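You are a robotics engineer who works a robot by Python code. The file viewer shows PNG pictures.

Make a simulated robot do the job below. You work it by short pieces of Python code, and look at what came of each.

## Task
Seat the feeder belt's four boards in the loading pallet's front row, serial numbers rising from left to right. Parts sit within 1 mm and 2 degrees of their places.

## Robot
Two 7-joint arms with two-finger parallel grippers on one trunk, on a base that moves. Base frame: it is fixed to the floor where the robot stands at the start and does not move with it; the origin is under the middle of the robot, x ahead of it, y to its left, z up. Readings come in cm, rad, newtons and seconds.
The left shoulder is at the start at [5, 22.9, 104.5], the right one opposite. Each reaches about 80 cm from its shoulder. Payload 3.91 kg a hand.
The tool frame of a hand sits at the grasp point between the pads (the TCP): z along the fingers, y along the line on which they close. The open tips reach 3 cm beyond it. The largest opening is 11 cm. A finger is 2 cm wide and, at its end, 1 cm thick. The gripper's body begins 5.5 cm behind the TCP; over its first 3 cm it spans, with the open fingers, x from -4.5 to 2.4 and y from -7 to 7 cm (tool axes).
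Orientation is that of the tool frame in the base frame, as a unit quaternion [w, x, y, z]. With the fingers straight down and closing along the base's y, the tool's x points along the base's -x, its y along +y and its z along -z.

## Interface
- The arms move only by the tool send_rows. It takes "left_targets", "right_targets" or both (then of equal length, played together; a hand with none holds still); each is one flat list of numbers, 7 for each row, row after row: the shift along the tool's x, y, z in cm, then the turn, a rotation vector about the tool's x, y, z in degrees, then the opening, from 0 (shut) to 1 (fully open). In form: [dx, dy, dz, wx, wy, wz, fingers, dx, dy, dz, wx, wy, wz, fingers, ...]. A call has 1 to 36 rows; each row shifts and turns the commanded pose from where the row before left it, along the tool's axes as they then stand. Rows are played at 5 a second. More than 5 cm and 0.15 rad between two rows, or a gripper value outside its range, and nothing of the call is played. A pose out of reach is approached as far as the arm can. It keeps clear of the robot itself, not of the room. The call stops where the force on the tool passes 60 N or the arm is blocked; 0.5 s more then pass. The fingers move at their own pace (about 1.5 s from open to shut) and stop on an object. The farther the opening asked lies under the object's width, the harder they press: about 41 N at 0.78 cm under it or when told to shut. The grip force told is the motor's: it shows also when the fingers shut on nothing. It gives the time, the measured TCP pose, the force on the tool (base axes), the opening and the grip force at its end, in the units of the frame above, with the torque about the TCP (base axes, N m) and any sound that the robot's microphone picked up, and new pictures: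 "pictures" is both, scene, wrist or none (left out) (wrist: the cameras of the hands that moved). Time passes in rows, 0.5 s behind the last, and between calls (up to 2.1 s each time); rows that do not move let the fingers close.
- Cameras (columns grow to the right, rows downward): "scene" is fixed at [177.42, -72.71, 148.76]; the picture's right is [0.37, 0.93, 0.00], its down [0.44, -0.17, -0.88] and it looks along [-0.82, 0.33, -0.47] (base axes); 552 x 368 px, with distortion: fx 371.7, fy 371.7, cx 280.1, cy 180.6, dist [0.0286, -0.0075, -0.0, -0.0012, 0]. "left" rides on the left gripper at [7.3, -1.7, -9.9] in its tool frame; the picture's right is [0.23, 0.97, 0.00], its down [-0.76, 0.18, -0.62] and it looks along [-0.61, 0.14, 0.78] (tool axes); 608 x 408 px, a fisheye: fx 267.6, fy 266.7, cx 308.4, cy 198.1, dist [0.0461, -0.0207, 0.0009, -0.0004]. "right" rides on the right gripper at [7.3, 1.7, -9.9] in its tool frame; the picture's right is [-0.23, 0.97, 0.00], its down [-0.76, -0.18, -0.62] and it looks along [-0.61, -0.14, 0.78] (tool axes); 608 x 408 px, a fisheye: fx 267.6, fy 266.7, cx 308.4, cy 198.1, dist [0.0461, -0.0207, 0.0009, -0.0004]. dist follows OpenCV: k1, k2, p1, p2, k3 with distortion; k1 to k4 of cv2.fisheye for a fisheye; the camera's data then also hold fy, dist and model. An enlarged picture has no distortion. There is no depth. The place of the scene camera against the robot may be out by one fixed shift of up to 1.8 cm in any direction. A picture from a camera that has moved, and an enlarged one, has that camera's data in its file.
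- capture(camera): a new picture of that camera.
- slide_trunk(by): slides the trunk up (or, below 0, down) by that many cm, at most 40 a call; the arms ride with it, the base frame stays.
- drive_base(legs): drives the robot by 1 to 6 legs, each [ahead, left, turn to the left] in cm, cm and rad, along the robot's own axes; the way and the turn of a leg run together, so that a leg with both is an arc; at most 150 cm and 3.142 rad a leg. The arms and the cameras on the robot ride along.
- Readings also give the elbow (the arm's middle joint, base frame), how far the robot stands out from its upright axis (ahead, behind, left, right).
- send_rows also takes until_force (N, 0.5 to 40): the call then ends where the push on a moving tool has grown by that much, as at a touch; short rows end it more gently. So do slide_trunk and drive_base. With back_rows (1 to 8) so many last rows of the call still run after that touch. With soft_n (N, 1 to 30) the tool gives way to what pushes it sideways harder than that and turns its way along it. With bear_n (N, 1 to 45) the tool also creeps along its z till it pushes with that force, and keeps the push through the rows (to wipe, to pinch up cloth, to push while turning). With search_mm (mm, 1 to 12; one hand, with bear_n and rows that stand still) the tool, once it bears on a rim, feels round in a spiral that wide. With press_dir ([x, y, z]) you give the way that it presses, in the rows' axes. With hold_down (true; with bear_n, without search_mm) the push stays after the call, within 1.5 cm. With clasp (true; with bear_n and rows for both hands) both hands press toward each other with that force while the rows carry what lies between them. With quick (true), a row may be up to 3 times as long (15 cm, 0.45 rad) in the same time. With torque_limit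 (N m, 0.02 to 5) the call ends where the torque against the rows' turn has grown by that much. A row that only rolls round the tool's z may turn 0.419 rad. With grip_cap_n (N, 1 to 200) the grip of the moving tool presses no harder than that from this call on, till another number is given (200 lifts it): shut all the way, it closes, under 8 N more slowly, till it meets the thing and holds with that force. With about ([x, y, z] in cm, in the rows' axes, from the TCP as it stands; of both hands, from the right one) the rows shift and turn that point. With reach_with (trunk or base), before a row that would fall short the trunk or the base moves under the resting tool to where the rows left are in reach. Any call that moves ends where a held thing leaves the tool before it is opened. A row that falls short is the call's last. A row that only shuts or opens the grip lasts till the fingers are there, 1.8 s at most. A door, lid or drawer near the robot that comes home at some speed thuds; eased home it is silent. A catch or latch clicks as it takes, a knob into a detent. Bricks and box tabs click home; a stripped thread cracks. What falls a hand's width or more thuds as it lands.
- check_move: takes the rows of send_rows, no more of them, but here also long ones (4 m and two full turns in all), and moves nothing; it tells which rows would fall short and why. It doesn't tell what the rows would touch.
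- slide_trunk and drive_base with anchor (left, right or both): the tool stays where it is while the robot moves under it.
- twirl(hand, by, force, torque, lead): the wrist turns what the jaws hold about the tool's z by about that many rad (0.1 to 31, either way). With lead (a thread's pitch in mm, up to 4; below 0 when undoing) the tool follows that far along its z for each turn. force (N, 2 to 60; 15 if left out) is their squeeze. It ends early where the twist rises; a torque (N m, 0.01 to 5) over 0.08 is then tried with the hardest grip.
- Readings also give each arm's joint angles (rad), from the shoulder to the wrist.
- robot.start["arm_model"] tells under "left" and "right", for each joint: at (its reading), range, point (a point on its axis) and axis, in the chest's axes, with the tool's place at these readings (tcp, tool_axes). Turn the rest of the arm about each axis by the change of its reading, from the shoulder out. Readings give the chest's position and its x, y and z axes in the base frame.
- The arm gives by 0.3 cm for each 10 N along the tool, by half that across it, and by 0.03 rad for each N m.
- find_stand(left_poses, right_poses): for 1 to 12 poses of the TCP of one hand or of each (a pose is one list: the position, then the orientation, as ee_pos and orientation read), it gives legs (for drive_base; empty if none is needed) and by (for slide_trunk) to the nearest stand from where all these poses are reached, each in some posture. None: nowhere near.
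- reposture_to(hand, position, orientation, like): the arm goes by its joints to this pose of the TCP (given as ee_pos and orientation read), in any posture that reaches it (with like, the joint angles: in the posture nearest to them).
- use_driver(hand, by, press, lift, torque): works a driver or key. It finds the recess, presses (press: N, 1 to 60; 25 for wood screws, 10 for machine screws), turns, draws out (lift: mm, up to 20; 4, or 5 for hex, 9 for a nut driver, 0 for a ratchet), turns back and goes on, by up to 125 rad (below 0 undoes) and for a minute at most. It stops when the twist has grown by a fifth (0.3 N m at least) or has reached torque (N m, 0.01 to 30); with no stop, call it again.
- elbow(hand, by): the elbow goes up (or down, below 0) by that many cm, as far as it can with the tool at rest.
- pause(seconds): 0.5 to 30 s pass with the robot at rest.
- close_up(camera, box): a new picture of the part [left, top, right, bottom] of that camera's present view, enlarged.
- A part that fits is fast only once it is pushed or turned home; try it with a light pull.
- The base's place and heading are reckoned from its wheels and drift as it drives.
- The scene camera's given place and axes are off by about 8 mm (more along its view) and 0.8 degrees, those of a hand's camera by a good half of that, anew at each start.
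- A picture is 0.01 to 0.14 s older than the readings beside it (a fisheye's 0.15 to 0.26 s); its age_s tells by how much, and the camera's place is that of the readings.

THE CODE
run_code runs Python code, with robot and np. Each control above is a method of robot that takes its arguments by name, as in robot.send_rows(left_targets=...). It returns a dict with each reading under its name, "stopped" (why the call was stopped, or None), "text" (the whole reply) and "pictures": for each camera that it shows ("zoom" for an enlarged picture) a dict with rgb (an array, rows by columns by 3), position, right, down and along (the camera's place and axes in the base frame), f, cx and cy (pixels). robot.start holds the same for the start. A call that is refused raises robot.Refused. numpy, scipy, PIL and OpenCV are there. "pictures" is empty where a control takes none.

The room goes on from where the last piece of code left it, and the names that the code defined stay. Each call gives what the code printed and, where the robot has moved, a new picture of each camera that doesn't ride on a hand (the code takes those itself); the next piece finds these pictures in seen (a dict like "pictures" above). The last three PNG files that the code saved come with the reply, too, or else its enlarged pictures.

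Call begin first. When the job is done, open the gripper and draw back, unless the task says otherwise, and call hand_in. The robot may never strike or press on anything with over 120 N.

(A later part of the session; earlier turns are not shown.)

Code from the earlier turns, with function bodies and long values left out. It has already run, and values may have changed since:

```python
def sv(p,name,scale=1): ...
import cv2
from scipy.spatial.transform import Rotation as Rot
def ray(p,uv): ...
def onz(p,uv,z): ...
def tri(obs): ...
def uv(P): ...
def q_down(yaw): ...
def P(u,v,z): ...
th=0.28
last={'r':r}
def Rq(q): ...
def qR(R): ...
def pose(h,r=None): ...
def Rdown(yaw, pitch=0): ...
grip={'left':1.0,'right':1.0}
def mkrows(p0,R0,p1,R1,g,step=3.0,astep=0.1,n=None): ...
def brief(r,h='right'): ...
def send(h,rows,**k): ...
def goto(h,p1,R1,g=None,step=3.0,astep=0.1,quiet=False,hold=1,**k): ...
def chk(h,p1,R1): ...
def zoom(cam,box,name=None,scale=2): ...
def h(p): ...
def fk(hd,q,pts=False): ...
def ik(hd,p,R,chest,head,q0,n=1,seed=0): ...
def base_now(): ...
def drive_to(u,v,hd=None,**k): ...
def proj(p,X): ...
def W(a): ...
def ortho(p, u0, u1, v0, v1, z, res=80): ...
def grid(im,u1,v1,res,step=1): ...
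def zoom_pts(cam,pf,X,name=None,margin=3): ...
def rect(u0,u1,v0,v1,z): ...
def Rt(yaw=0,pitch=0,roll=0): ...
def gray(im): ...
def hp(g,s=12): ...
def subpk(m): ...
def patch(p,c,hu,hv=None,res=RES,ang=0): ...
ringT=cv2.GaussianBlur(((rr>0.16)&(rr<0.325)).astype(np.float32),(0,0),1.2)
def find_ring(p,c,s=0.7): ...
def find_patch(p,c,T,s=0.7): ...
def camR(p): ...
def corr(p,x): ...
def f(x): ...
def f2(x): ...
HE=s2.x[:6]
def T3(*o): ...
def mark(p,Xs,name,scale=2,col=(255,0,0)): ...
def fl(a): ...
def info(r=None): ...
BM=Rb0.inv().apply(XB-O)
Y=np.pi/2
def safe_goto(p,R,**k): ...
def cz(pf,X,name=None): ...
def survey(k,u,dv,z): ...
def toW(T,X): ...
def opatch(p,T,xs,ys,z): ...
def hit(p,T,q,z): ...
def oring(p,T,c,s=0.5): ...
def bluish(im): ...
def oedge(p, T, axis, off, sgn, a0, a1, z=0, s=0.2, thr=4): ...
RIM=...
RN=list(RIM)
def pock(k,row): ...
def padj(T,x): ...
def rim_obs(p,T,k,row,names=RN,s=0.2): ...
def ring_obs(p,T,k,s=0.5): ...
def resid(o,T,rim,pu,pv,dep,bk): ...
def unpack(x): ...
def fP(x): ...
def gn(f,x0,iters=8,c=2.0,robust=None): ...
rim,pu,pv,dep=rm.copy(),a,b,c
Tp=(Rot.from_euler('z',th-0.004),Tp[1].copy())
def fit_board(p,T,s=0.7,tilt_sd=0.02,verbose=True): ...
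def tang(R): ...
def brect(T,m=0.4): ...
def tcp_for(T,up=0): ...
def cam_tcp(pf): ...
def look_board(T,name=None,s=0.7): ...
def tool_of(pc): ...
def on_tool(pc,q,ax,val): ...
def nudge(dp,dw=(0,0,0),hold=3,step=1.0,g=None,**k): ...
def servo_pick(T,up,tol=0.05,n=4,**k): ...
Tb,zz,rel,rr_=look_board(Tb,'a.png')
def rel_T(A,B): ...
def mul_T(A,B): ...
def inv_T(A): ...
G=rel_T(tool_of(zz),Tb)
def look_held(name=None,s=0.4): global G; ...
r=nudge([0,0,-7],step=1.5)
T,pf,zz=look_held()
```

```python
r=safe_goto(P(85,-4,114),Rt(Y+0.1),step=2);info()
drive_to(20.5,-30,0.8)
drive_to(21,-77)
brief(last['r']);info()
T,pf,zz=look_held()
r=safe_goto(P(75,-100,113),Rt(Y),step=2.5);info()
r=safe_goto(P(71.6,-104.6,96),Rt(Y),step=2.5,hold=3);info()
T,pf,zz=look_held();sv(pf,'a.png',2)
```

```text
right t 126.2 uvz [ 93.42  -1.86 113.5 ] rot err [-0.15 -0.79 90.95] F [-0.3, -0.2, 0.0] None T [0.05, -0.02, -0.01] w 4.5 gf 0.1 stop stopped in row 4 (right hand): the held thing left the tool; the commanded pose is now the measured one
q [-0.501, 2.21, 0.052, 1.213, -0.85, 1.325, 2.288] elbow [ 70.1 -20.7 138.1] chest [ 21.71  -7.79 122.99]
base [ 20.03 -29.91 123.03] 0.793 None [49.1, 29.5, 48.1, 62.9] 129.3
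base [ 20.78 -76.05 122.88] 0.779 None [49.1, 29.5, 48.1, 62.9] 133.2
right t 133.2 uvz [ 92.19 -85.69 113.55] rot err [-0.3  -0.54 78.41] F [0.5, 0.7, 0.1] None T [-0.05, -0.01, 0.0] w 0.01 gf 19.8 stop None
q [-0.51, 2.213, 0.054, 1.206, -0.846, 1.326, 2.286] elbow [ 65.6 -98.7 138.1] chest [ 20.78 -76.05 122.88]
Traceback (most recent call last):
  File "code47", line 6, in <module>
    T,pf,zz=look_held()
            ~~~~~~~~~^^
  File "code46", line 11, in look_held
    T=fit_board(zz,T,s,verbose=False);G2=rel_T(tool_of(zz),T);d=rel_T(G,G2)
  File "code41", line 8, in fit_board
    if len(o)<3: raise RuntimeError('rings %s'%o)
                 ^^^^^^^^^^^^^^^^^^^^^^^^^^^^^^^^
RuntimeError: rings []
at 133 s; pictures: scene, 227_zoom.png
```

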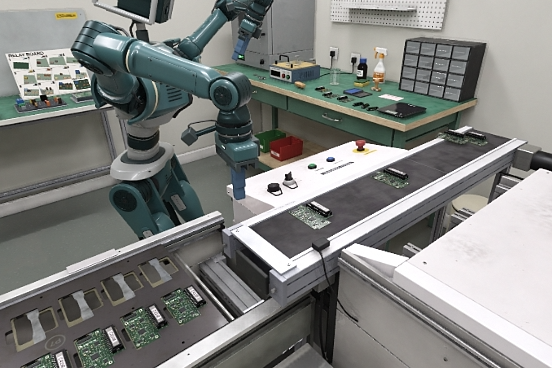

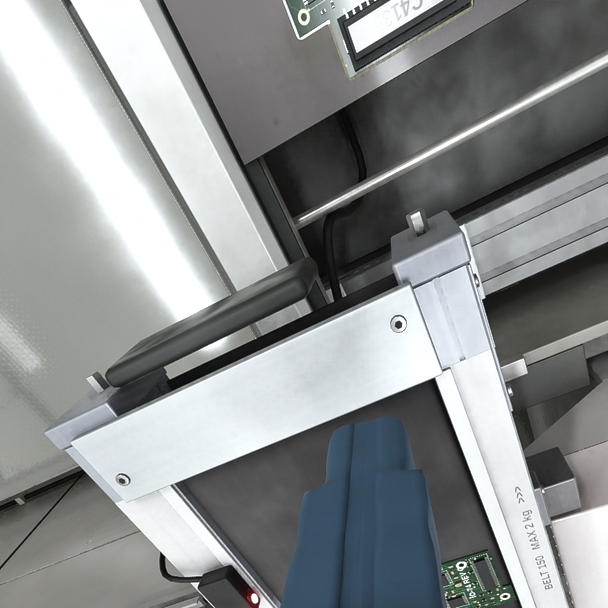

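```python
zoom('scene',[425,115,505,168],'a.png')
print(last['r']['text'])
```

```text
time_s: 133.2
left_ee_pos: [41.18, -32.06, 129.21]
left_orientation: [-0.194, -0.488, 0.843, -0.114]
left_ft_force: [-0.1, 0.6, -0.5]
left_torque: [-0.04, 0.0, -0.01]
left_width: 10.99
left_gripper_force: 0.1
left_joint angles: [2.426, 0.689, -1.911, 1.765, 2.641, -1.916, 1.087]
left_elbow: [16.02, -28.12, 141.21]
right_ee_pos: [112.28, -56.88, 113.55]
right_orientation: [-0.004, 0.734, -0.679, 0.003]
right_ft_force: [0.5, 0.7, 0.1]
right_torque: [-0.05, -0.01, 0.0]
right_width: 0.01
right_gripper_force: 19.8
right_joint angles: [-0.51, 2.213, 0.054, 1.206, -0.846, 1.326, 2.286]
right_elbow: [90.36, -76.73, 138.12]
trunk travel left (down, up): [-45.0, 5.3]
robot x, y, heading: [40.93, -66.98, 1.057]
stands out: [49.1, 29.5, 48.1, 62.9]
chest position: [40.99, -67.34, 122.88]
chest axes: [[0.4901, 0.8717, -0.0001], [-0.8717, 0.4901, 0.0001], [0.0002, 0.0, 1.0]]
stops so far: 1
at 133 s; pictures: a.png
```

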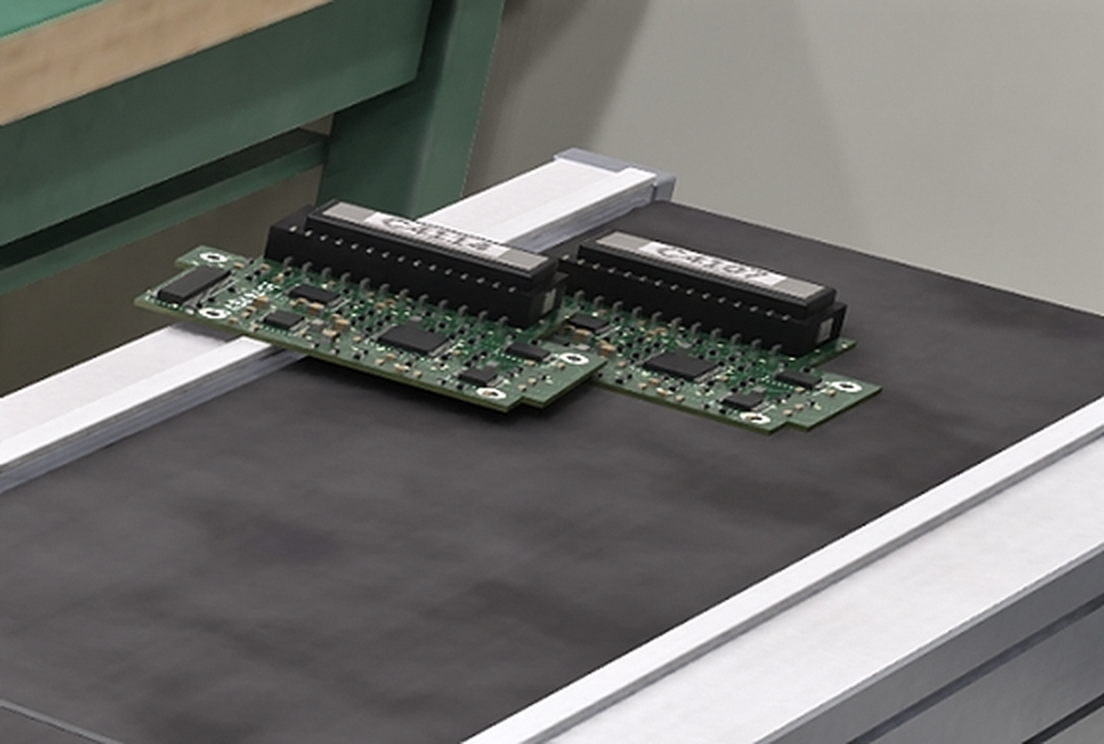

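```python
class Halt(Exception): pass
def send(h_,rows,allow=False,**k):
    r=robot.send_rows(**{h_+'_targets':rows},**k); last['r']=r
    if 'sound' in r['text'] or 'heard' in r['text']: print([l for l in r['text'].split('\n') if 'sound' in l or 'heard' in l])
    if r['stopped'] and not allow: brief(r,h_); raise Halt(r['stopped'])
    return r
_drive=drive_to
def drive_to(u,v,hd=None,**k):
    r=_drive(u,v,hd,**k)
    if r['stopped']: raise Halt(r['stopped'])
    return r
grip['right']=7.6/11
r=nudge([0,0,0],hold=5)
drive_to(21.5,-60,0.85,until_force=15)
r=safe_goto(P(96,-65,110),Rt(Y),hold=3,pictures='wrist');info()
pf=corr(r['pictures']['right'],HE);sv(pf,'a.png',2)
zz=cz(pf,rect(89,104,-74,-61,101))
grid(ortho(zz,88,105,-75,-60,101.04,60),105,-60,60).save('b.png')
```

```text
base [ 21.28 -60.33 123.  ] 0.849 None [49.1, 29.5, 48.1, 62.9] 140.4
right t 141.5 uvz [ 95.99 -64.97 109.96] rot err [ 0.13  0.02 90.06] F [-0.4, -0.3, -0.2] [0.17, -0.16, -0.09] T [0.02, 0.01, 0.0] w 7.56 gf 0.1 stop None
q [-0.726, 2.203, 0.154, 1.038, -0.808, 1.307, 2.07] elbow [ 69.6 -78.  135.3] chest [ 21.28 -60.31 123.  ]
at 142 s; pictures: scene, a.png, b.png
```

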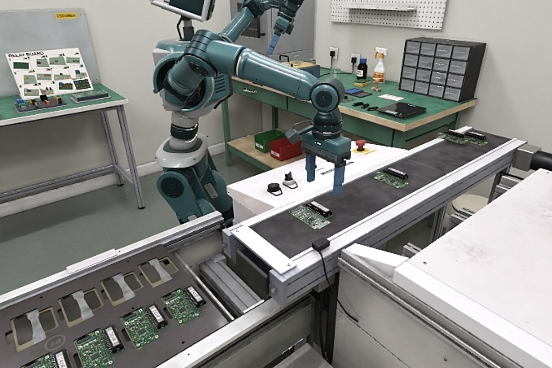

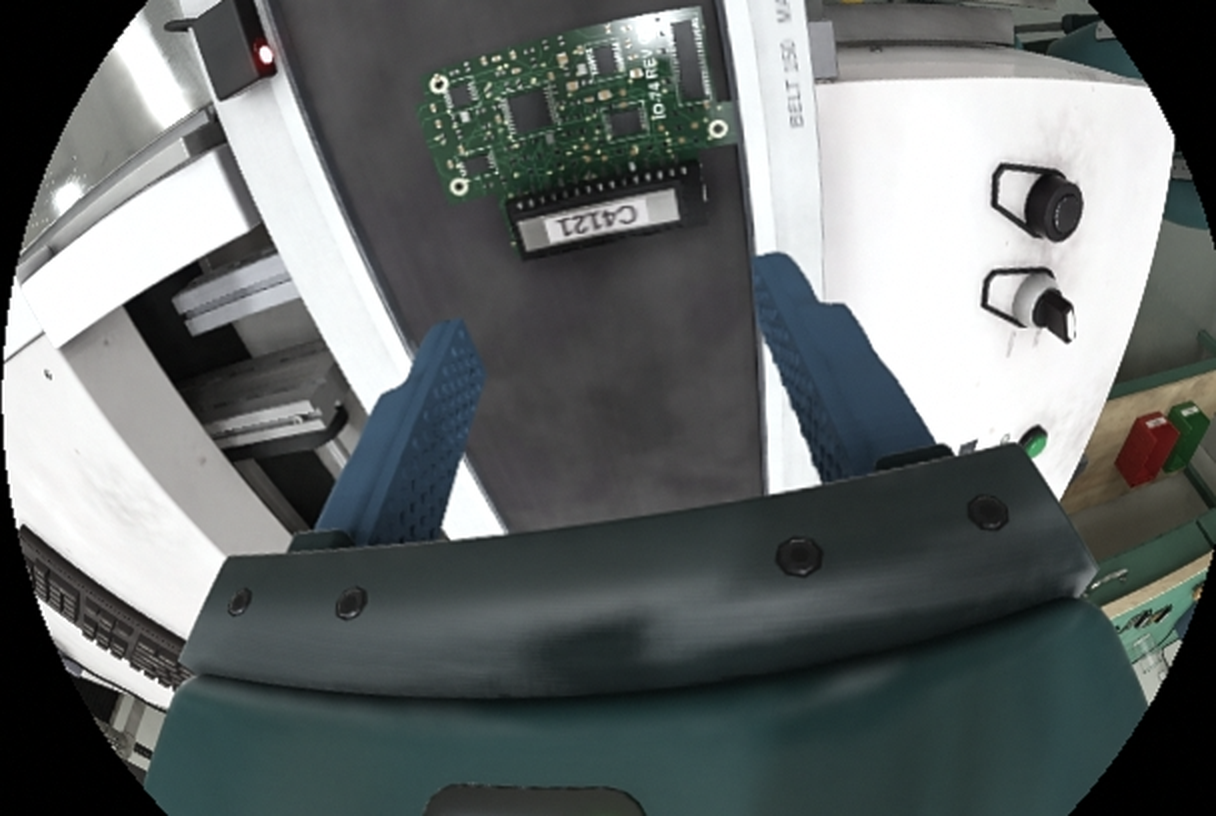

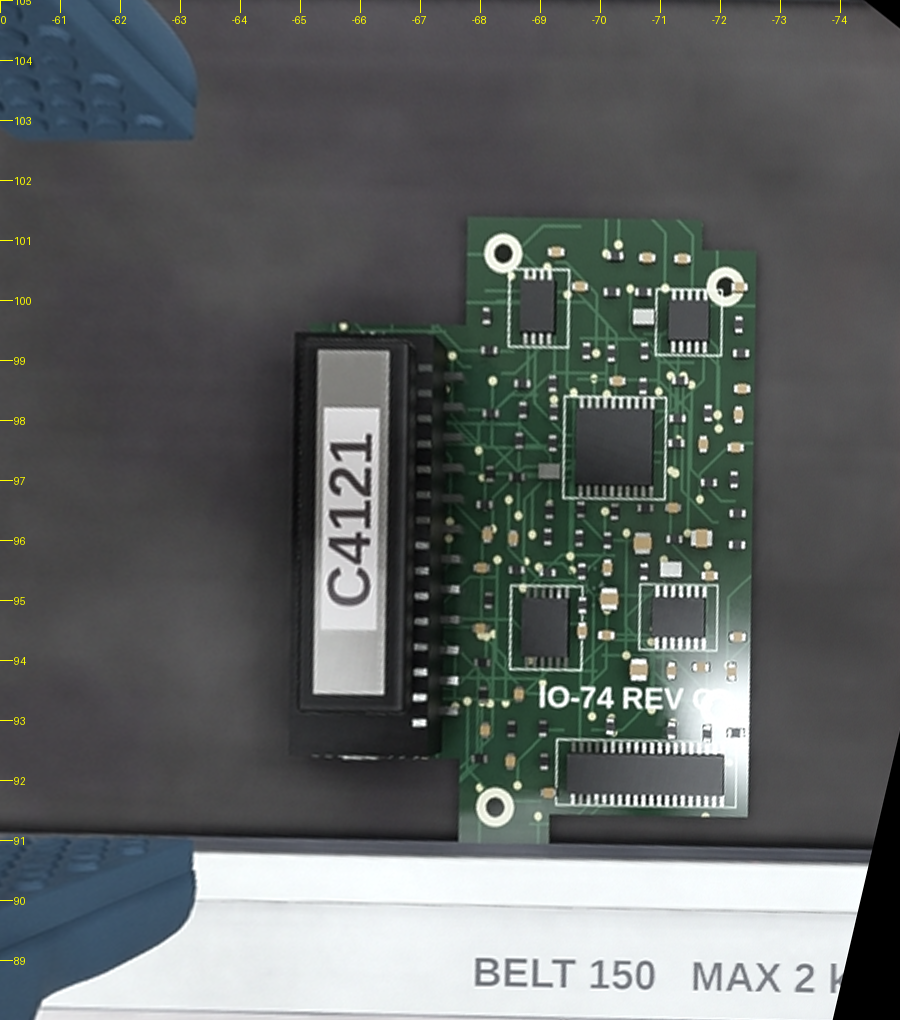

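```python
GZ=3.12
Tb=(Rot.from_euler('z',th-0.015),P(96.1,-66.3,101.04))
Tb=fit_board(zz,Tb,tilt_sd=0.003)
r=safe_goto(*tcp_for(Tb,2.0),g=7.3/11,hold=3,step=1.5);info()
Tb,zz=servo_pick(Tb,1.6,n=3)
r=nudge([0,0,1.2],step=0.3,until_force=4);brief(r)
Tb,zz,rel,rr_=look_board(Tb,'a.png')
```

```text
board [ 96.152 -66.317 101.047] [ 0.01 -0.04 -0.85] n 3 res 0.0025
right t 142.8 uvz [ 95.77 -66.33 106.46] rot err [ 0.13  0.02 89.39] F [-0.1, 0.4, 0.0] [-0.25, 0.25, -0.02] T [-0.03, -0.03, 0.0] w 7.31 gf 0.0 stop None
q [-0.754, 2.161, 0.129, 1.084, -0.824, 1.223, 2.075] elbow [ 69.8 -78.8 133.9] chest [ 21.27 -60.32 123.  ]
board [ 96.151 -66.275 101.124] [-0.16 -0.14 -0.76] n 4 res 0.0042
  tcp in board frame [-0.308 -0.022  5.272] rot [0.05 0.18 0.26]
board [ 96.127 -66.285 101.127] [-0.1  -0.12 -0.74] n 4 res 0.0039
  tcp in board frame [-0.204  0.012  4.74 ] rot [-0.22 -0.08 -0.13]
right t 145.3 uvz [ 95.96 -66.28 104.59] rot err [-0.5  -0.07 89.07] F [0.5, 0.5, 0.2] [0.11, -0.03, 0.41] T [0.0, -0.01, -0.02] w 7.31 gf 0.1 stop None
board [ 96.162 -66.32  101.057] [-0.08 -0.16 -0.81] n 4 res 0.0041
  tcp in board frame [-0.135  0.062  3.497] rot [-0.18 -0.07 -0.09]
at 145 s; pictures: scene, a.png
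```

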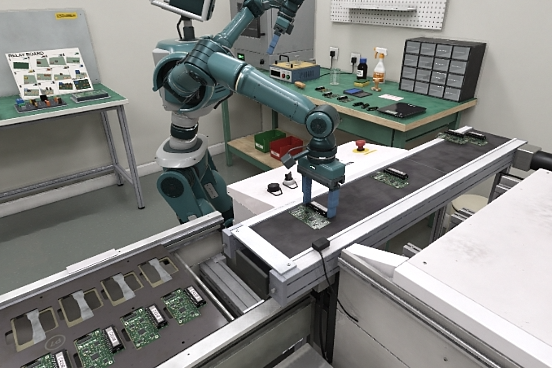

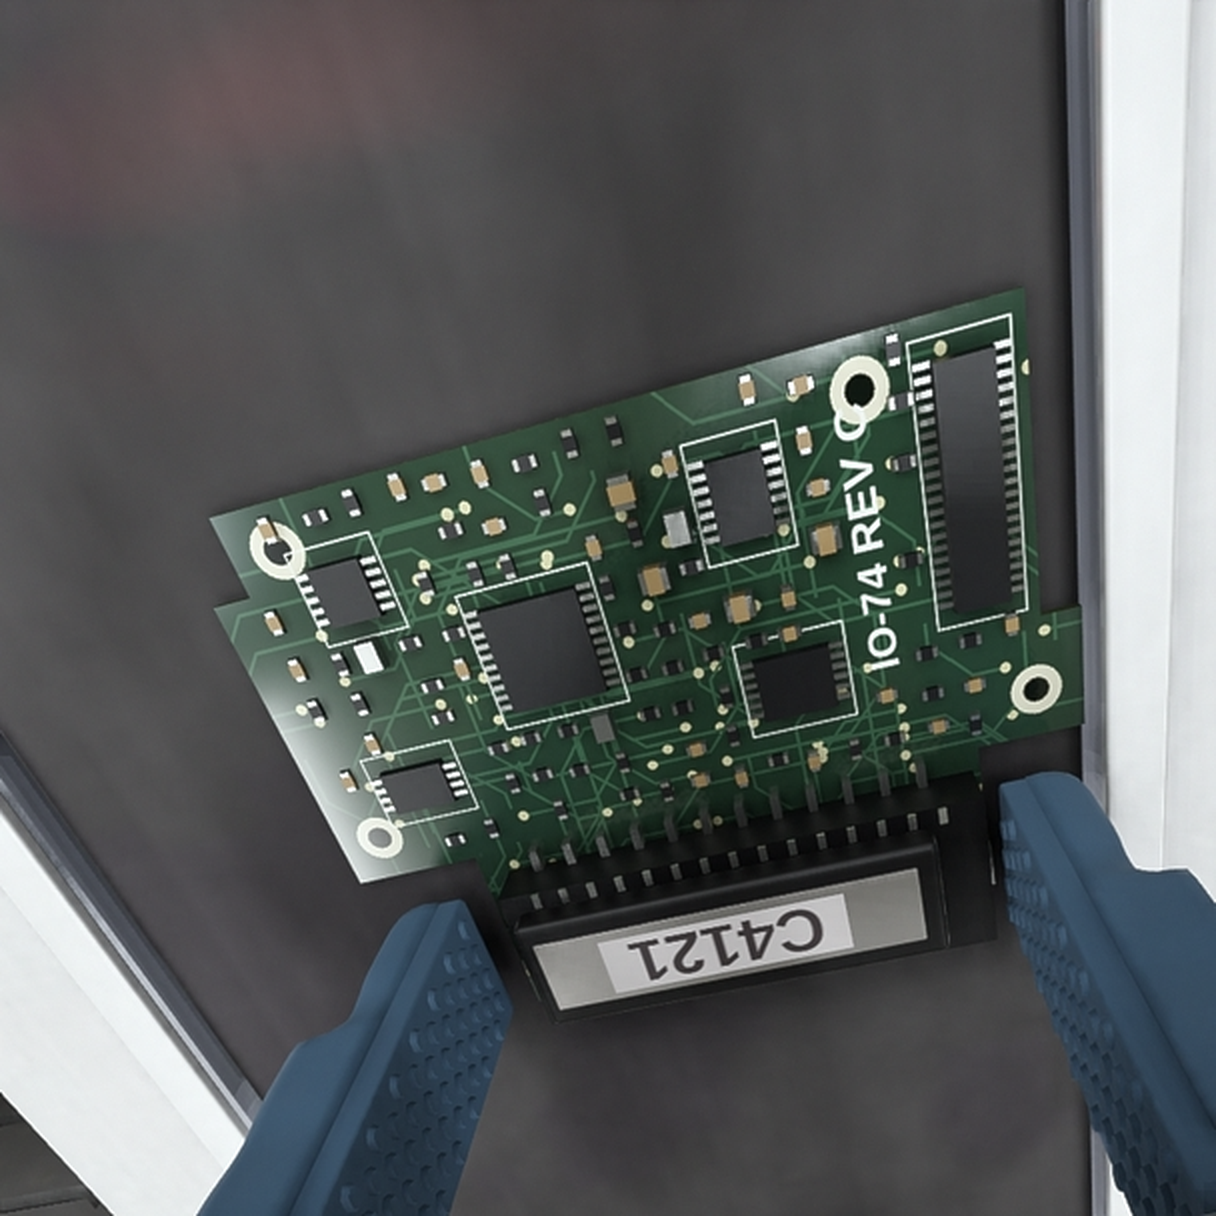

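```python
def final_down(T,dx=0.0):
    for i in range(3):
        T,zz,rel,rr_=look_board(T)
        R,t=tool_of(zz);pd,Rd=tcp_for(T,0);pd=pd+T[0].apply([dx,0,0])
        dp=R.inv().apply(pd-t)
        if abs(dp[2])<0.05 and abs(dp).max()<0.1: break
        r=nudge(dp,step=0.15,until_force=4)
    return T,zz
Tb,zz=final_down(Tb,0.04)
grip['right']=0.0;r=send('right',[0,0,0,0,0,0,0.0]*6,grip_cap_n=25);brief(r)
Tb,zz,rel,rr_=look_board(Tb);G=rel_T(tool_of(zz),Tb)
zref,Tref=zz,Tb
r=nudge([0,-0.15,-0.3],step=0.15);r=nudge([0,-0.2,-1.0],step=0.3);brief(r)
T,pf,zz=look_held()
r=nudge([0,-1.8,0],step=0.5);T,pf,zz=look_held()
for d,w in [([0,2,0],[0,0,-3]),([0,-2,0],[0,0,3]),([-4,0,0],[0,0,0]),([4,0,0],[0,0,0])]:
    r=nudge(d,w,step=2,hold=1)
brief(r);T,pf,zz=look_held('a.png')
```

```text
board [ 96.162 -66.318 101.054] [-0.1  -0.17 -0.82] n 4 res 0.0038
  tcp in board frame [-0.134  0.06   3.5  ] rot [-0.16 -0.06 -0.09]
board [ 96.05  -66.206 101.115] [-0.04 -0.13 -0.87] n 4 res 0.0039
  tcp in board frame [-0.266  0.022  3.091] rot [-0.2 -0.1 -0.1]
right t 148.7 uvz [ 95.76 -66.2  104.21] rot err [-0.5  -0.07 89.07] F [-0.2, 0.0, 1.1] [0.08, -0.21, 1.42] T [0.0, 0.12, 0.01] w 6.48 gf 23.2 stop None
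board [ 96.016 -66.209 101.119] [-0.1  -0.29 -0.95] n 4 res 0.0039
  tcp in board frame [-0.234  0.041  3.115] rot [-0.15  0.14 -0.  ]
right t 151.5 uvz [ 96.11 -66.24 105.45] rot err [-0.49 -0.2  89.07] F [-1.5, 0.8, -1.2] [0.22, -0.05, -0.17] T [-0.02, 0.02, 0.01] w 6.48 gf 23.4 stop None
held: shift [ 0.001 -0.    -0.   ] turn [-0.02  0.02  0.  ] | board [ 96.44 -66.38 102.39] [-0.07 -0.49 -0.92]
held: shift [-0.    -0.001  0.005] turn [0.05 0.   0.  ] | board [ 98.22 -66.15 102.34] [-0.03 -0.44 -0.91]
right t 156.3 uvz [ 97.97 -66.2  105.43] rot err [-0.49 -0.2  89.23] F [0.0, 0.7, -0.3] None T [0.01, 0.03, 0.01] w 6.48 gf 22.6 stop None
held: shift [ 0.    -0.004  0.   ] turn [-0.01  0.   -0.01] | board [ 98.34 -66.1  102.37] [-0.07 -0.34 -0.85]
at 156 s; pictures: scene, a.png
```

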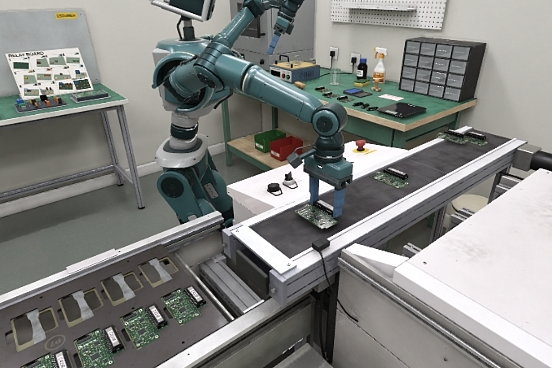

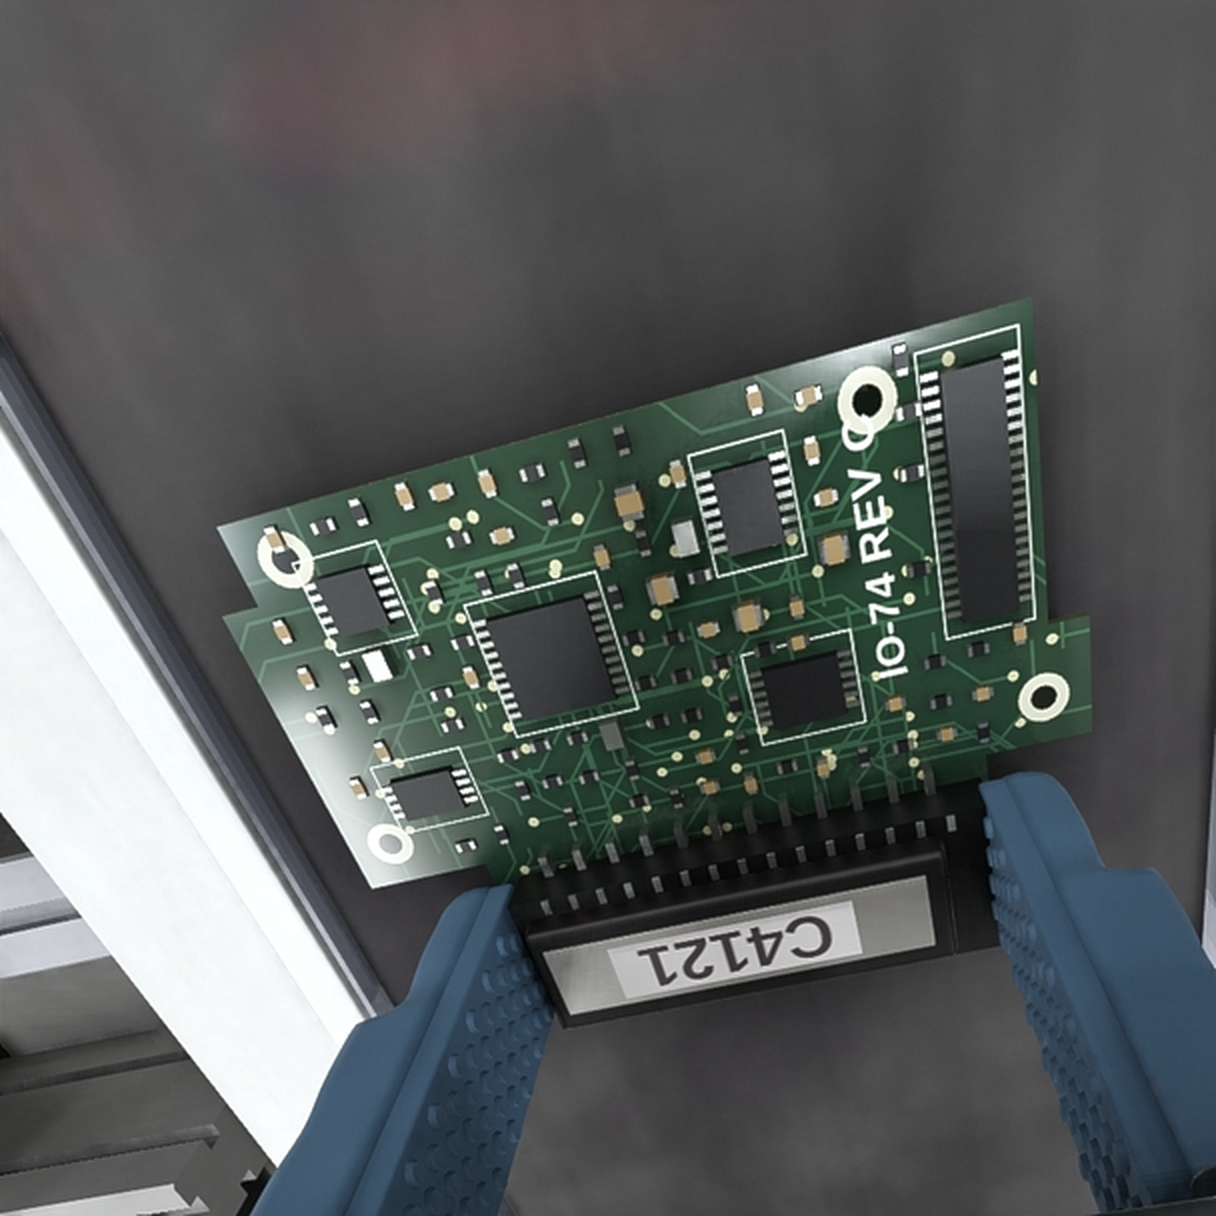

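```python
r=nudge([0,0,-3],step=0.8,hold=1)
drive_to(21,-77,until_force=15)
brief(last['r']);info();T,pf,zz=look_held()
r=safe_goto(P(88,-97,108.5),Rt(Y),step=1.0);info()
r=safe_goto(P(76,-110,98),Rt(Y),step=1.0);info()
T,pf,zz=look_held()
r=safe_goto(P(71.6,-114.5,93),Rt(Y),step=1.0,hold=3);info()
T,pf,zz=look_held();sv(pf,'a.png',2)
```

```text
base [ 20.93 -76.96 122.97] 0.848 None [51.7, 29.5, 48.1, 67.3] 161.5
right t 161.5 uvz [ 97.64 -82.92 108.46] rot err [-0.36 -0.18 89.16] F [-0.9, 0.5, 0.4] None T [-0.01, 0.02, -0.01] w 6.48 gf 23.3 stop None
q [-0.85, 2.201, 0.199, 0.904, -0.773, 1.311, 2.0] elbow [ 70.  -93.3 133.8] chest [ 20.93 -76.96 122.97]
held: shift [-0.001  0.001 -0.002] turn [-0.01  0.02  0.  ] | board [ 97.91 -82.83 105.42] [-0.13 -0.43 -0.94]
right t 165.6 uvz [ 88.13 -97.   108.48] rot err [ 0.11  0.14 90.06] F [-0.4, 0.1, 0.1] None T [0.01, 0.01, 0.02] w 6.48 gf 22.8 stop None
q [0.19, 2.079, -0.675, 1.485, -0.997, 1.218, 2.004] elbow [  61.4 -107.8  137. ] chest [ 20.81 -77.01 122.86]
right t 170.3 uvz [  75.96 -109.93   97.97] rot err [ 0.11  0.14 90.06] F [0.1, 0.5, -0.7] None T [0.0, -0.04, 0.01] w 6.48 gf 22.9 stop None
q [0.513, 2.246, -1.478, 1.799, -0.96, 0.742, 1.728] elbow [  54.7 -111.8  138.4] chest [ 20.98 -77.01 122.81]
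held: shift [-0.001 -0.004 -0.   ] turn [0.01 0.03 0.02] | board [  76.13 -109.99   95.02] [0.11 0.08 0.13]
right t 172.7 uvz [  71.53 -114.64   93.09] rot err [-0.38 -0.05 90.06] F [1.1, 0.3, -0.1] [-0.29, 0.17, -0.1] T [-0.02, 0.01, -0.01] w 6.48 gf 22.9 stop None
q [0.593, 2.201, -1.768, 1.785, -0.937, 0.546, 1.578] elbow [  54.7 -112.8  137.1] chest [ 21.   -77.06 123.44]
held: shift [-0.001  0.    -0.001] turn [-0.04 -0.03 -0.02] | board [  71.79 -114.71   90.  ] [-0.26 -0.33  0.05]
at 173 s; pictures: scene, a.png
```

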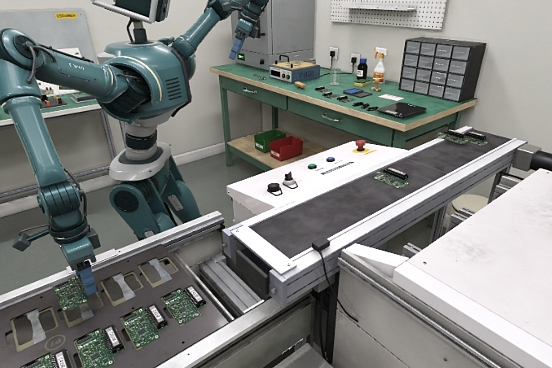

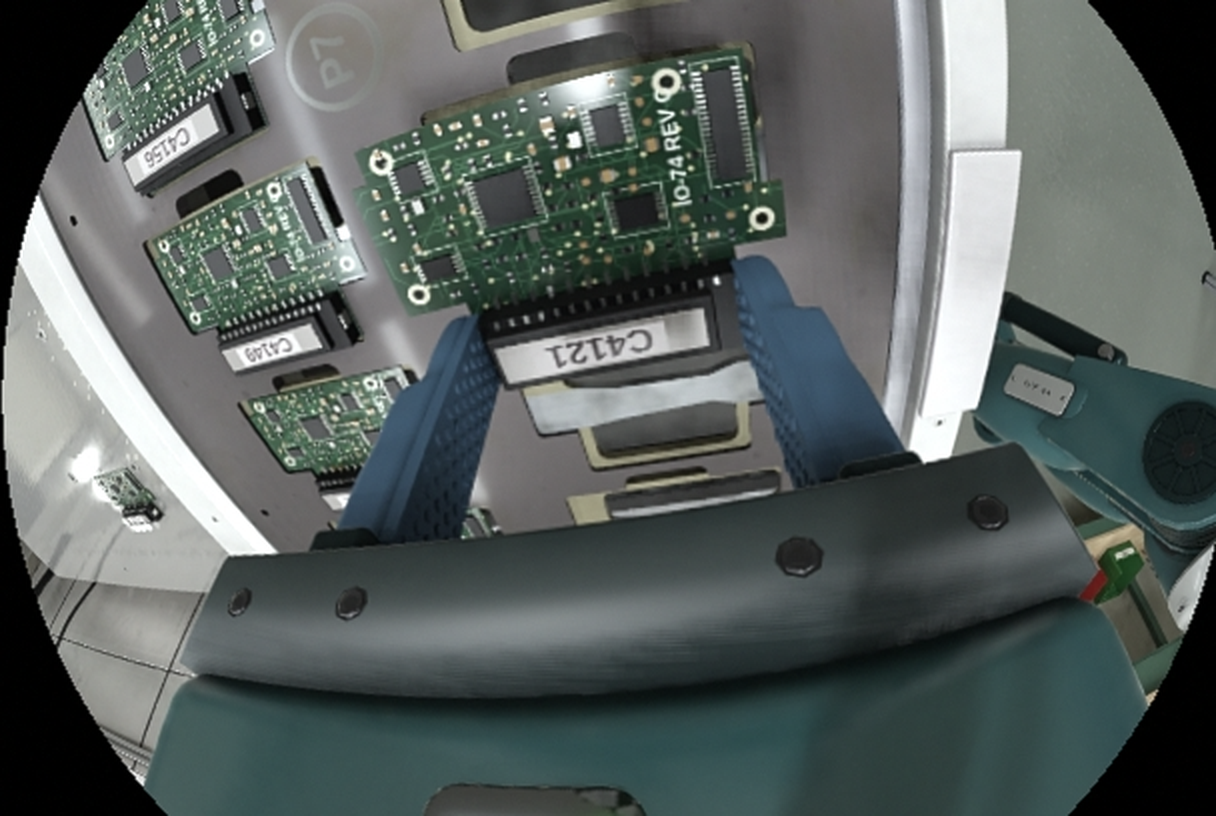

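```python
OUT=np.array([[5.27,-1.4],[5.27,-6.23],[-5.17,-6.23],[-5.17,-1.4],[-3.77,-1.4],[-3.77,1.2],[3.47,1.2],[3.47,-1.4]],np.float32)
def hidden(p,Th,Xw,m=0.07):
    if Th is None: return False
    q=proj(p,Xw)
    for z in (0,-0.16):
        for a in hit(p,Th,q,z):
            if cv2.pointPolygonTest(OUT,(float(a[0]),float(a[1])),True)>-m: return True
    for z in (0.5,0.9,1.4):
        for a in hit(p,Th,q,z):
            if abs(a[0]+.25)<5.2 and abs(a[1])<1.25: return True
    return False
def inview(pf,X):
    q=proj(pf,X);return ((q[:,1]>2)&(q[:,1]<255)&(np.hypot(q[:,0]-308,q[:,1]-198)<290))
def rim_obs2(p,T,k,row,Th,names=RN,s=0.15):
    o=[];c=pock(k,row)
    for nme in names:
        ax,sg,segs=RIM[nme];j=RN.index(nme)
        for a0,a1 in segs:
            X=np.zeros((2,3));X[:,ax]=rim[j];X[:,1-ax]=[a0,a1]
            if hidden(p,Th,toW(T,X+c)): continue
            q=oedge(p,T,ax,c[ax]+rim[j],sg,a0+c[1-ax],a1+c[1-ax],s=s)
            if q is not None: o.append(('e',p,q,k,row,j))
    return o
def coarse(p,T,k,s=3.0):
    tot=0
    for j in range(4):
        c=pock(k,1)+BM[j];n=int((0.4+s)*40);a=np.arange(-n,n+1)/40
        im,ok=opatch(p,T,c[0]+a,c[1]+a,dep)
        tot=tot+cv2.GaussianBlur(np.clip(cv2.matchTemplate(im.astype(np.float32).min(2),ringT[::2,::2].copy(),cv2.TM_CCOEFF_NORMED),0,1)**2,(0,0),3)
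    x,y,sc=subpk(tot);kk=(tot.shape[0]-1)/2
    return (T[0],T[1]+T[0].apply([(y-kk)/40,(x-kk)/40,0]))
BK0=np.zeros((4,3))
def fit_pal(o,T,k):
    # turn about the target pocket
    c=toW(T,pock(k,0))
    def adj(x):
        R=Rot.from_rotvec(x[3:6]);return (R*T[0],c+x[:3]+R.apply(T[1]-c))
    n=len(resid(o,T,rim,pu,pv,dep,BK0))
    x=gn(lambda x:np.r_[resid(o,adj(x),rim,pu,pv,dep,BK0)/0.008,(adj(x)[0].as_rotvec()[:2])/0.004],np.zeros(6),iters=6,robust=n,c=1.5)
    return adj(x)
def locate_pallet(pf,k,Th=None,zown=None,do_coarse=False,verbose=True):
    global Tp
    T=Tp;zs_={}
    for kk in (k,k-1,k+1):
        if 0<=kk<4:
            X=toW(T,pock(kk,1)+BM[:4]+[0,0,dep]);iv=inview(pf,X)
            if iv.sum()>=2 or kk==k: 
                m=2.5 if (do_coarse and kk==k) else 0.7
                XX=toW(T,np.vstack([pock(kk,1)+BM[:4][iv|(kk==k)]+[a,b,0] for a in(-m,m) for b in(-m,m)]))
                zs_[kk]=cz(pf,XX)
                if do_coarse and kk==k: T=coarse(zs_[k],T,k)
    o=ring_obs(zs_[k],T,k,0.4);T=fit_pal(o,T,k)
    o=sum([ring_obs(p,T,kk,0.25) for kk,p in zs_.items()],[]);T=fit_pal(o,T,k)
    if zown is None: zown=cz(pf,brect((T[0],toW(T,pock(k,0)))))
    oe=rim_obs2(zown,T,k,0,Th)+rim_obs2(zs_[k],T,k,1,Th,['near','far'])
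    if k<3: oe+=rim_obs2(zown,T,k+1,0,Th,['left'])
    if k>0: oe+=rim_obs2(zown,T,k-1,0,Th,['right'])
    T=fit_pal(o+oe,T,k);Tp=T
    e=resid(o,T,rim,pu,pv,dep,BK0)/2;ee=resid(oe,T,rim,pu,pv,dep,BK0) if oe else np.zeros(0)
    if verbose: print('  pallet',uv(toW(T,pock(k,0))).round(2),tang(T[0]),'rings',len(o),'med %.3f'%np.median(abs(e)),'edges',[(RN[a[5]]+str(a[3])+str(a[4]),round(float(b),2)) for a,b in zip(oe,ee) if abs(b)>0.02],'good',int((abs(ee)<=0.02).sum()))
    return T
def seat_of(T,k): return (T[0],toW(T,pock(k,0)+[0,0,dep]))
def look_place(k,name=None,do_coarse=False):
    Th,pf,zz=look_held(name)
    T=locate_pallet(pf,k,Th,zz,do_coarse)
    d=rel_T(seat_of(T,k),Th);ctr=toW(d,[0,-2.5,0])-[0,-2.5,0]
    print('  board centre vs seat',ctr.round(3),'rot',np.degrees(d[0].as_rotvec()).round(2))
    return Th,T,zz,ctr,np.degrees(d[0].as_rotvec())
Th,T,zz,ctr,rot=look_place(2,do_coarse=True)
Th,T,zz,ctr,rot=look_place(2)
mark(pf,toW(Tp,np.vstack([pock(k,1)+BM[:4]+[0,0,dep] for k in range(4)]+[pock(k,0)+np.c_[OUT,np.zeros(8)] for k in (1,2,3)])),'a.png')
```

```text
held: shift [-0.     0.     0.001] turn [0.01 0.01 0.  ] | board [  71.79 -114.71   90.  ] [-0.26 -0.33  0.05]
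  pallet [  71.14 -114.6    85.29] [-0.06  0.19 -1.09] rings 11 med 0.002 edges [] good 12
  board centre vs seat [ 0.683 -0.101  4.851] rot [-0.2  -0.52  1.14]
held: shift [ 0. -0.  0.] turn [ 0. -0. -0.] | board [  71.79 -114.71   90.  ] [-0.25 -0.33  0.05]
  pallet [  71.15 -114.6    85.29] [-0.06  0.18 -1.1 ] rings 11 med 0.002 edges [('near21', 0.03), ('near21', 0.02)] good 10
  board centre vs seat [ 0.68  -0.104  4.859] rot [-0.19 -0.51  1.15]
at 173 s; pictures: a.png
```

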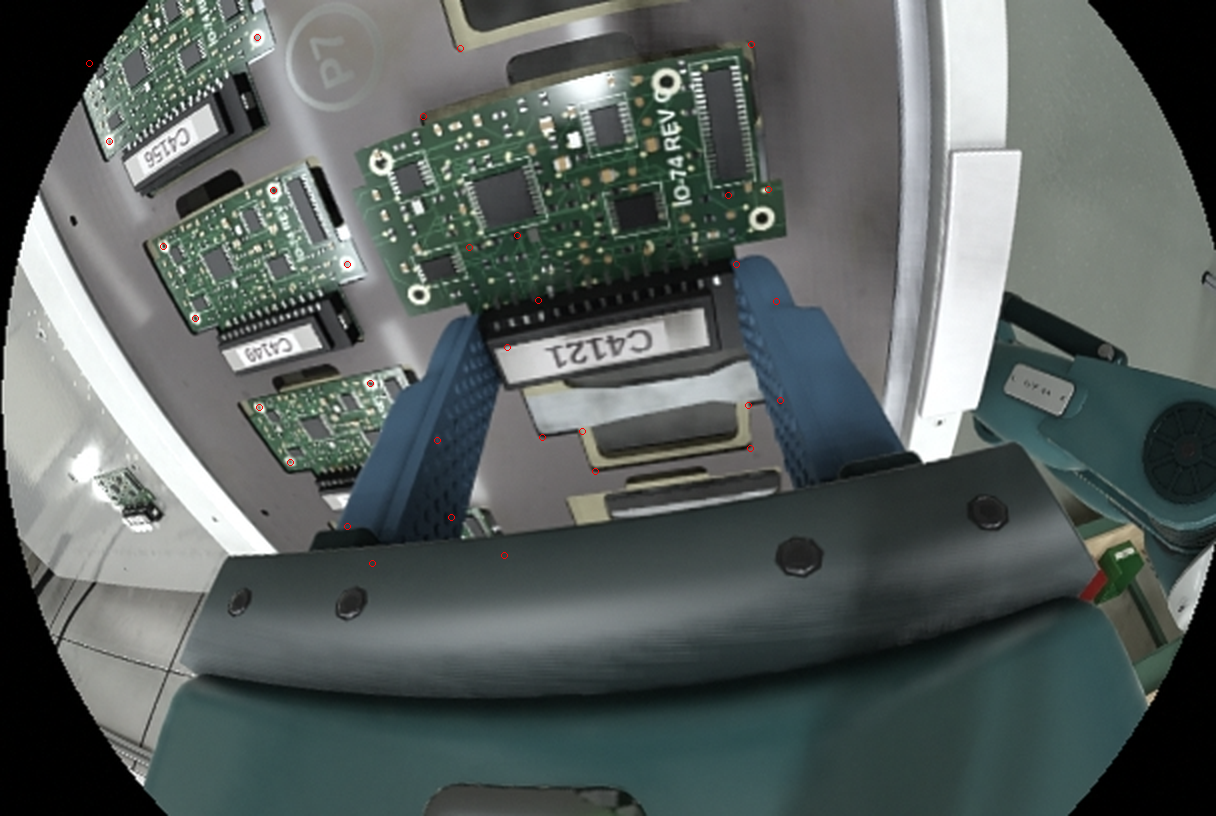

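```python
def corr_move(Th,T,k,zz,hgt,rotate=True):
    R,t=tool_of(zz);S_=seat_of(T,k)
    if rotate:
        goal=mul_T((S_[0],toW(S_,[0,0,hgt])),inv_T(G))
        return R.inv().apply(goal[1]-t),np.degrees((R.inv()*goal[0]).as_rotvec())
    return R.inv().apply(toW(S_,[0,-2.5,hgt])-toW(Th,[0,-2.5,0])),np.zeros(3)
dp,dw=corr_move(Th,T,2,zz,1.5);r=nudge(dp,dw,step=0.6,until_force=4)
Th,T,zz,ctr,rot=look_place(2)
dp,dw=corr_move(Th,T,2,zz,0.6);r=nudge(dp,dw,step=0.3,until_force=4)
Th,T,zz,ctr,rot=look_place(2,'a.png');info()
```

```text
held: shift [ 0.     0.    -0.001] turn [0.   0.01 0.  ] | board [  71.26 -114.48   86.54] [ 0.33  0.11 -1.47]
  pallet [  71.22 -114.54   85.19] [ 0.14  0.13 -1.15] rings 7 med 0.003 edges [] good 12
  board centre vs seat [0.029 0.062 1.486] rot [ 0.19 -0.01 -0.33]
held: shift [-0.002  0.002 -0.   ] turn [-0.   -0.02 -0.  ] | board [  71.31 -114.62   85.7 ] [ 0.18  0.21 -0.88]
  pallet [  71.28 -114.66   85.17] [ 0.    0.1  -1.04] rings 7 med 0.004 edges [('near20', 0.06), ('left30', -0.02), ('left30', -0.02)] good 13
  board centre vs seat [0.036 0.038 0.666] rot [0.18 0.11 0.16]
q [0.627, 2.093, -1.862, 1.738, -0.946, 0.464, 1.602] elbow [  56.4 -113.4  134.2] chest [ 21.   -77.06 123.39]
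at 176 s; pictures: scene, a.png
```

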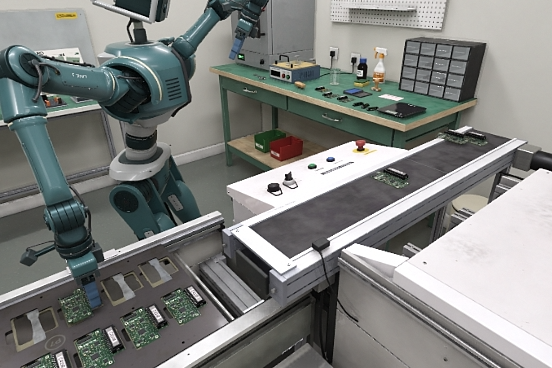

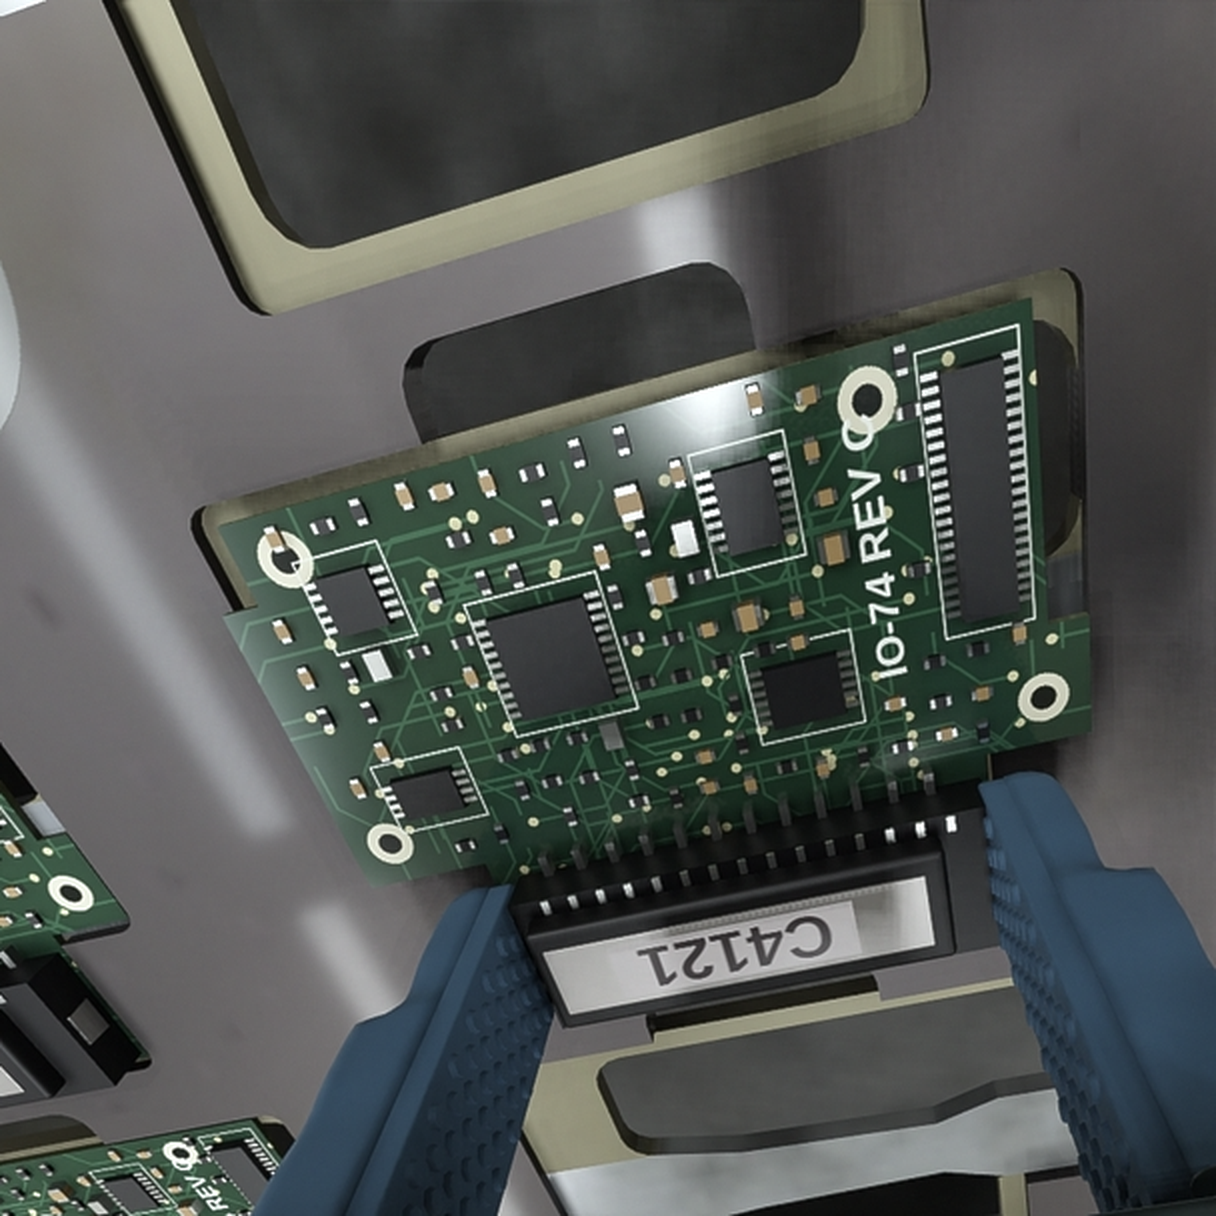

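```python
def step_to(k,hgt,gain=0.7):
    global Th,T,zz,ctr,rot
    R,t=tool_of(zz)
    dp=R.inv().apply(T[0].apply([-gain*ctr[0],-gain*ctr[1],hgt-ctr[2]]))
    r=nudge(dp,step=0.1,until_force=3,allow=True)
    print('F',r.get('right_mean force'),r['right_ft_force'],r['stopped'])
    if r['stopped'] and 'left the tool' in r['stopped']: raise Halt(r['stopped'])
    Th,T,zz,ctr,rot=look_place(k)
    return r
step_to(2,0.38)
step_to(2,0.15)
sv(zz,'a.png',2)
```

```text
F [0.18, -0.02, -0.29] [0.5, 0.5, -0.2] None
held: shift [ 0.001 -0.002 -0.   ] turn [-0.01 -0.   -0.  ] | board [  71.06 -114.6    85.28] [ 0.18  0.14 -0.84]
  pallet [  71.08 -114.58   85.02] [ 0.06  0.03 -0.94] rings 7 med 0.004 edges [('near20', 0.08), ('right20', 0.09), ('right20', 0.03)] good 13
  board centre vs seat [-0.019 -0.02   0.393] rot [0.12 0.11 0.1 ]
F [-0.01, 0.06, -0.33] [-0.7, -0.7, 0.2] None
held: shift [ 0.    -0.     0.003] turn [0.02 0.   0.  ] | board [  71.21 -114.5    85.17] [ 0.16  0.15 -0.87]
  pallet [  71.25 -114.48   85.12] [ 0.03  0.04 -0.95] rings 7 med 0.005 edges [('near20', 0.06), ('near20', 0.06), ('right20', 0.05), ('right20', 0.03)] good 18
  board centre vs seat [-0.029 -0.026  0.18 ] rot [0.13 0.11 0.08]
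at 179 s; pictures: scene, a.png
```

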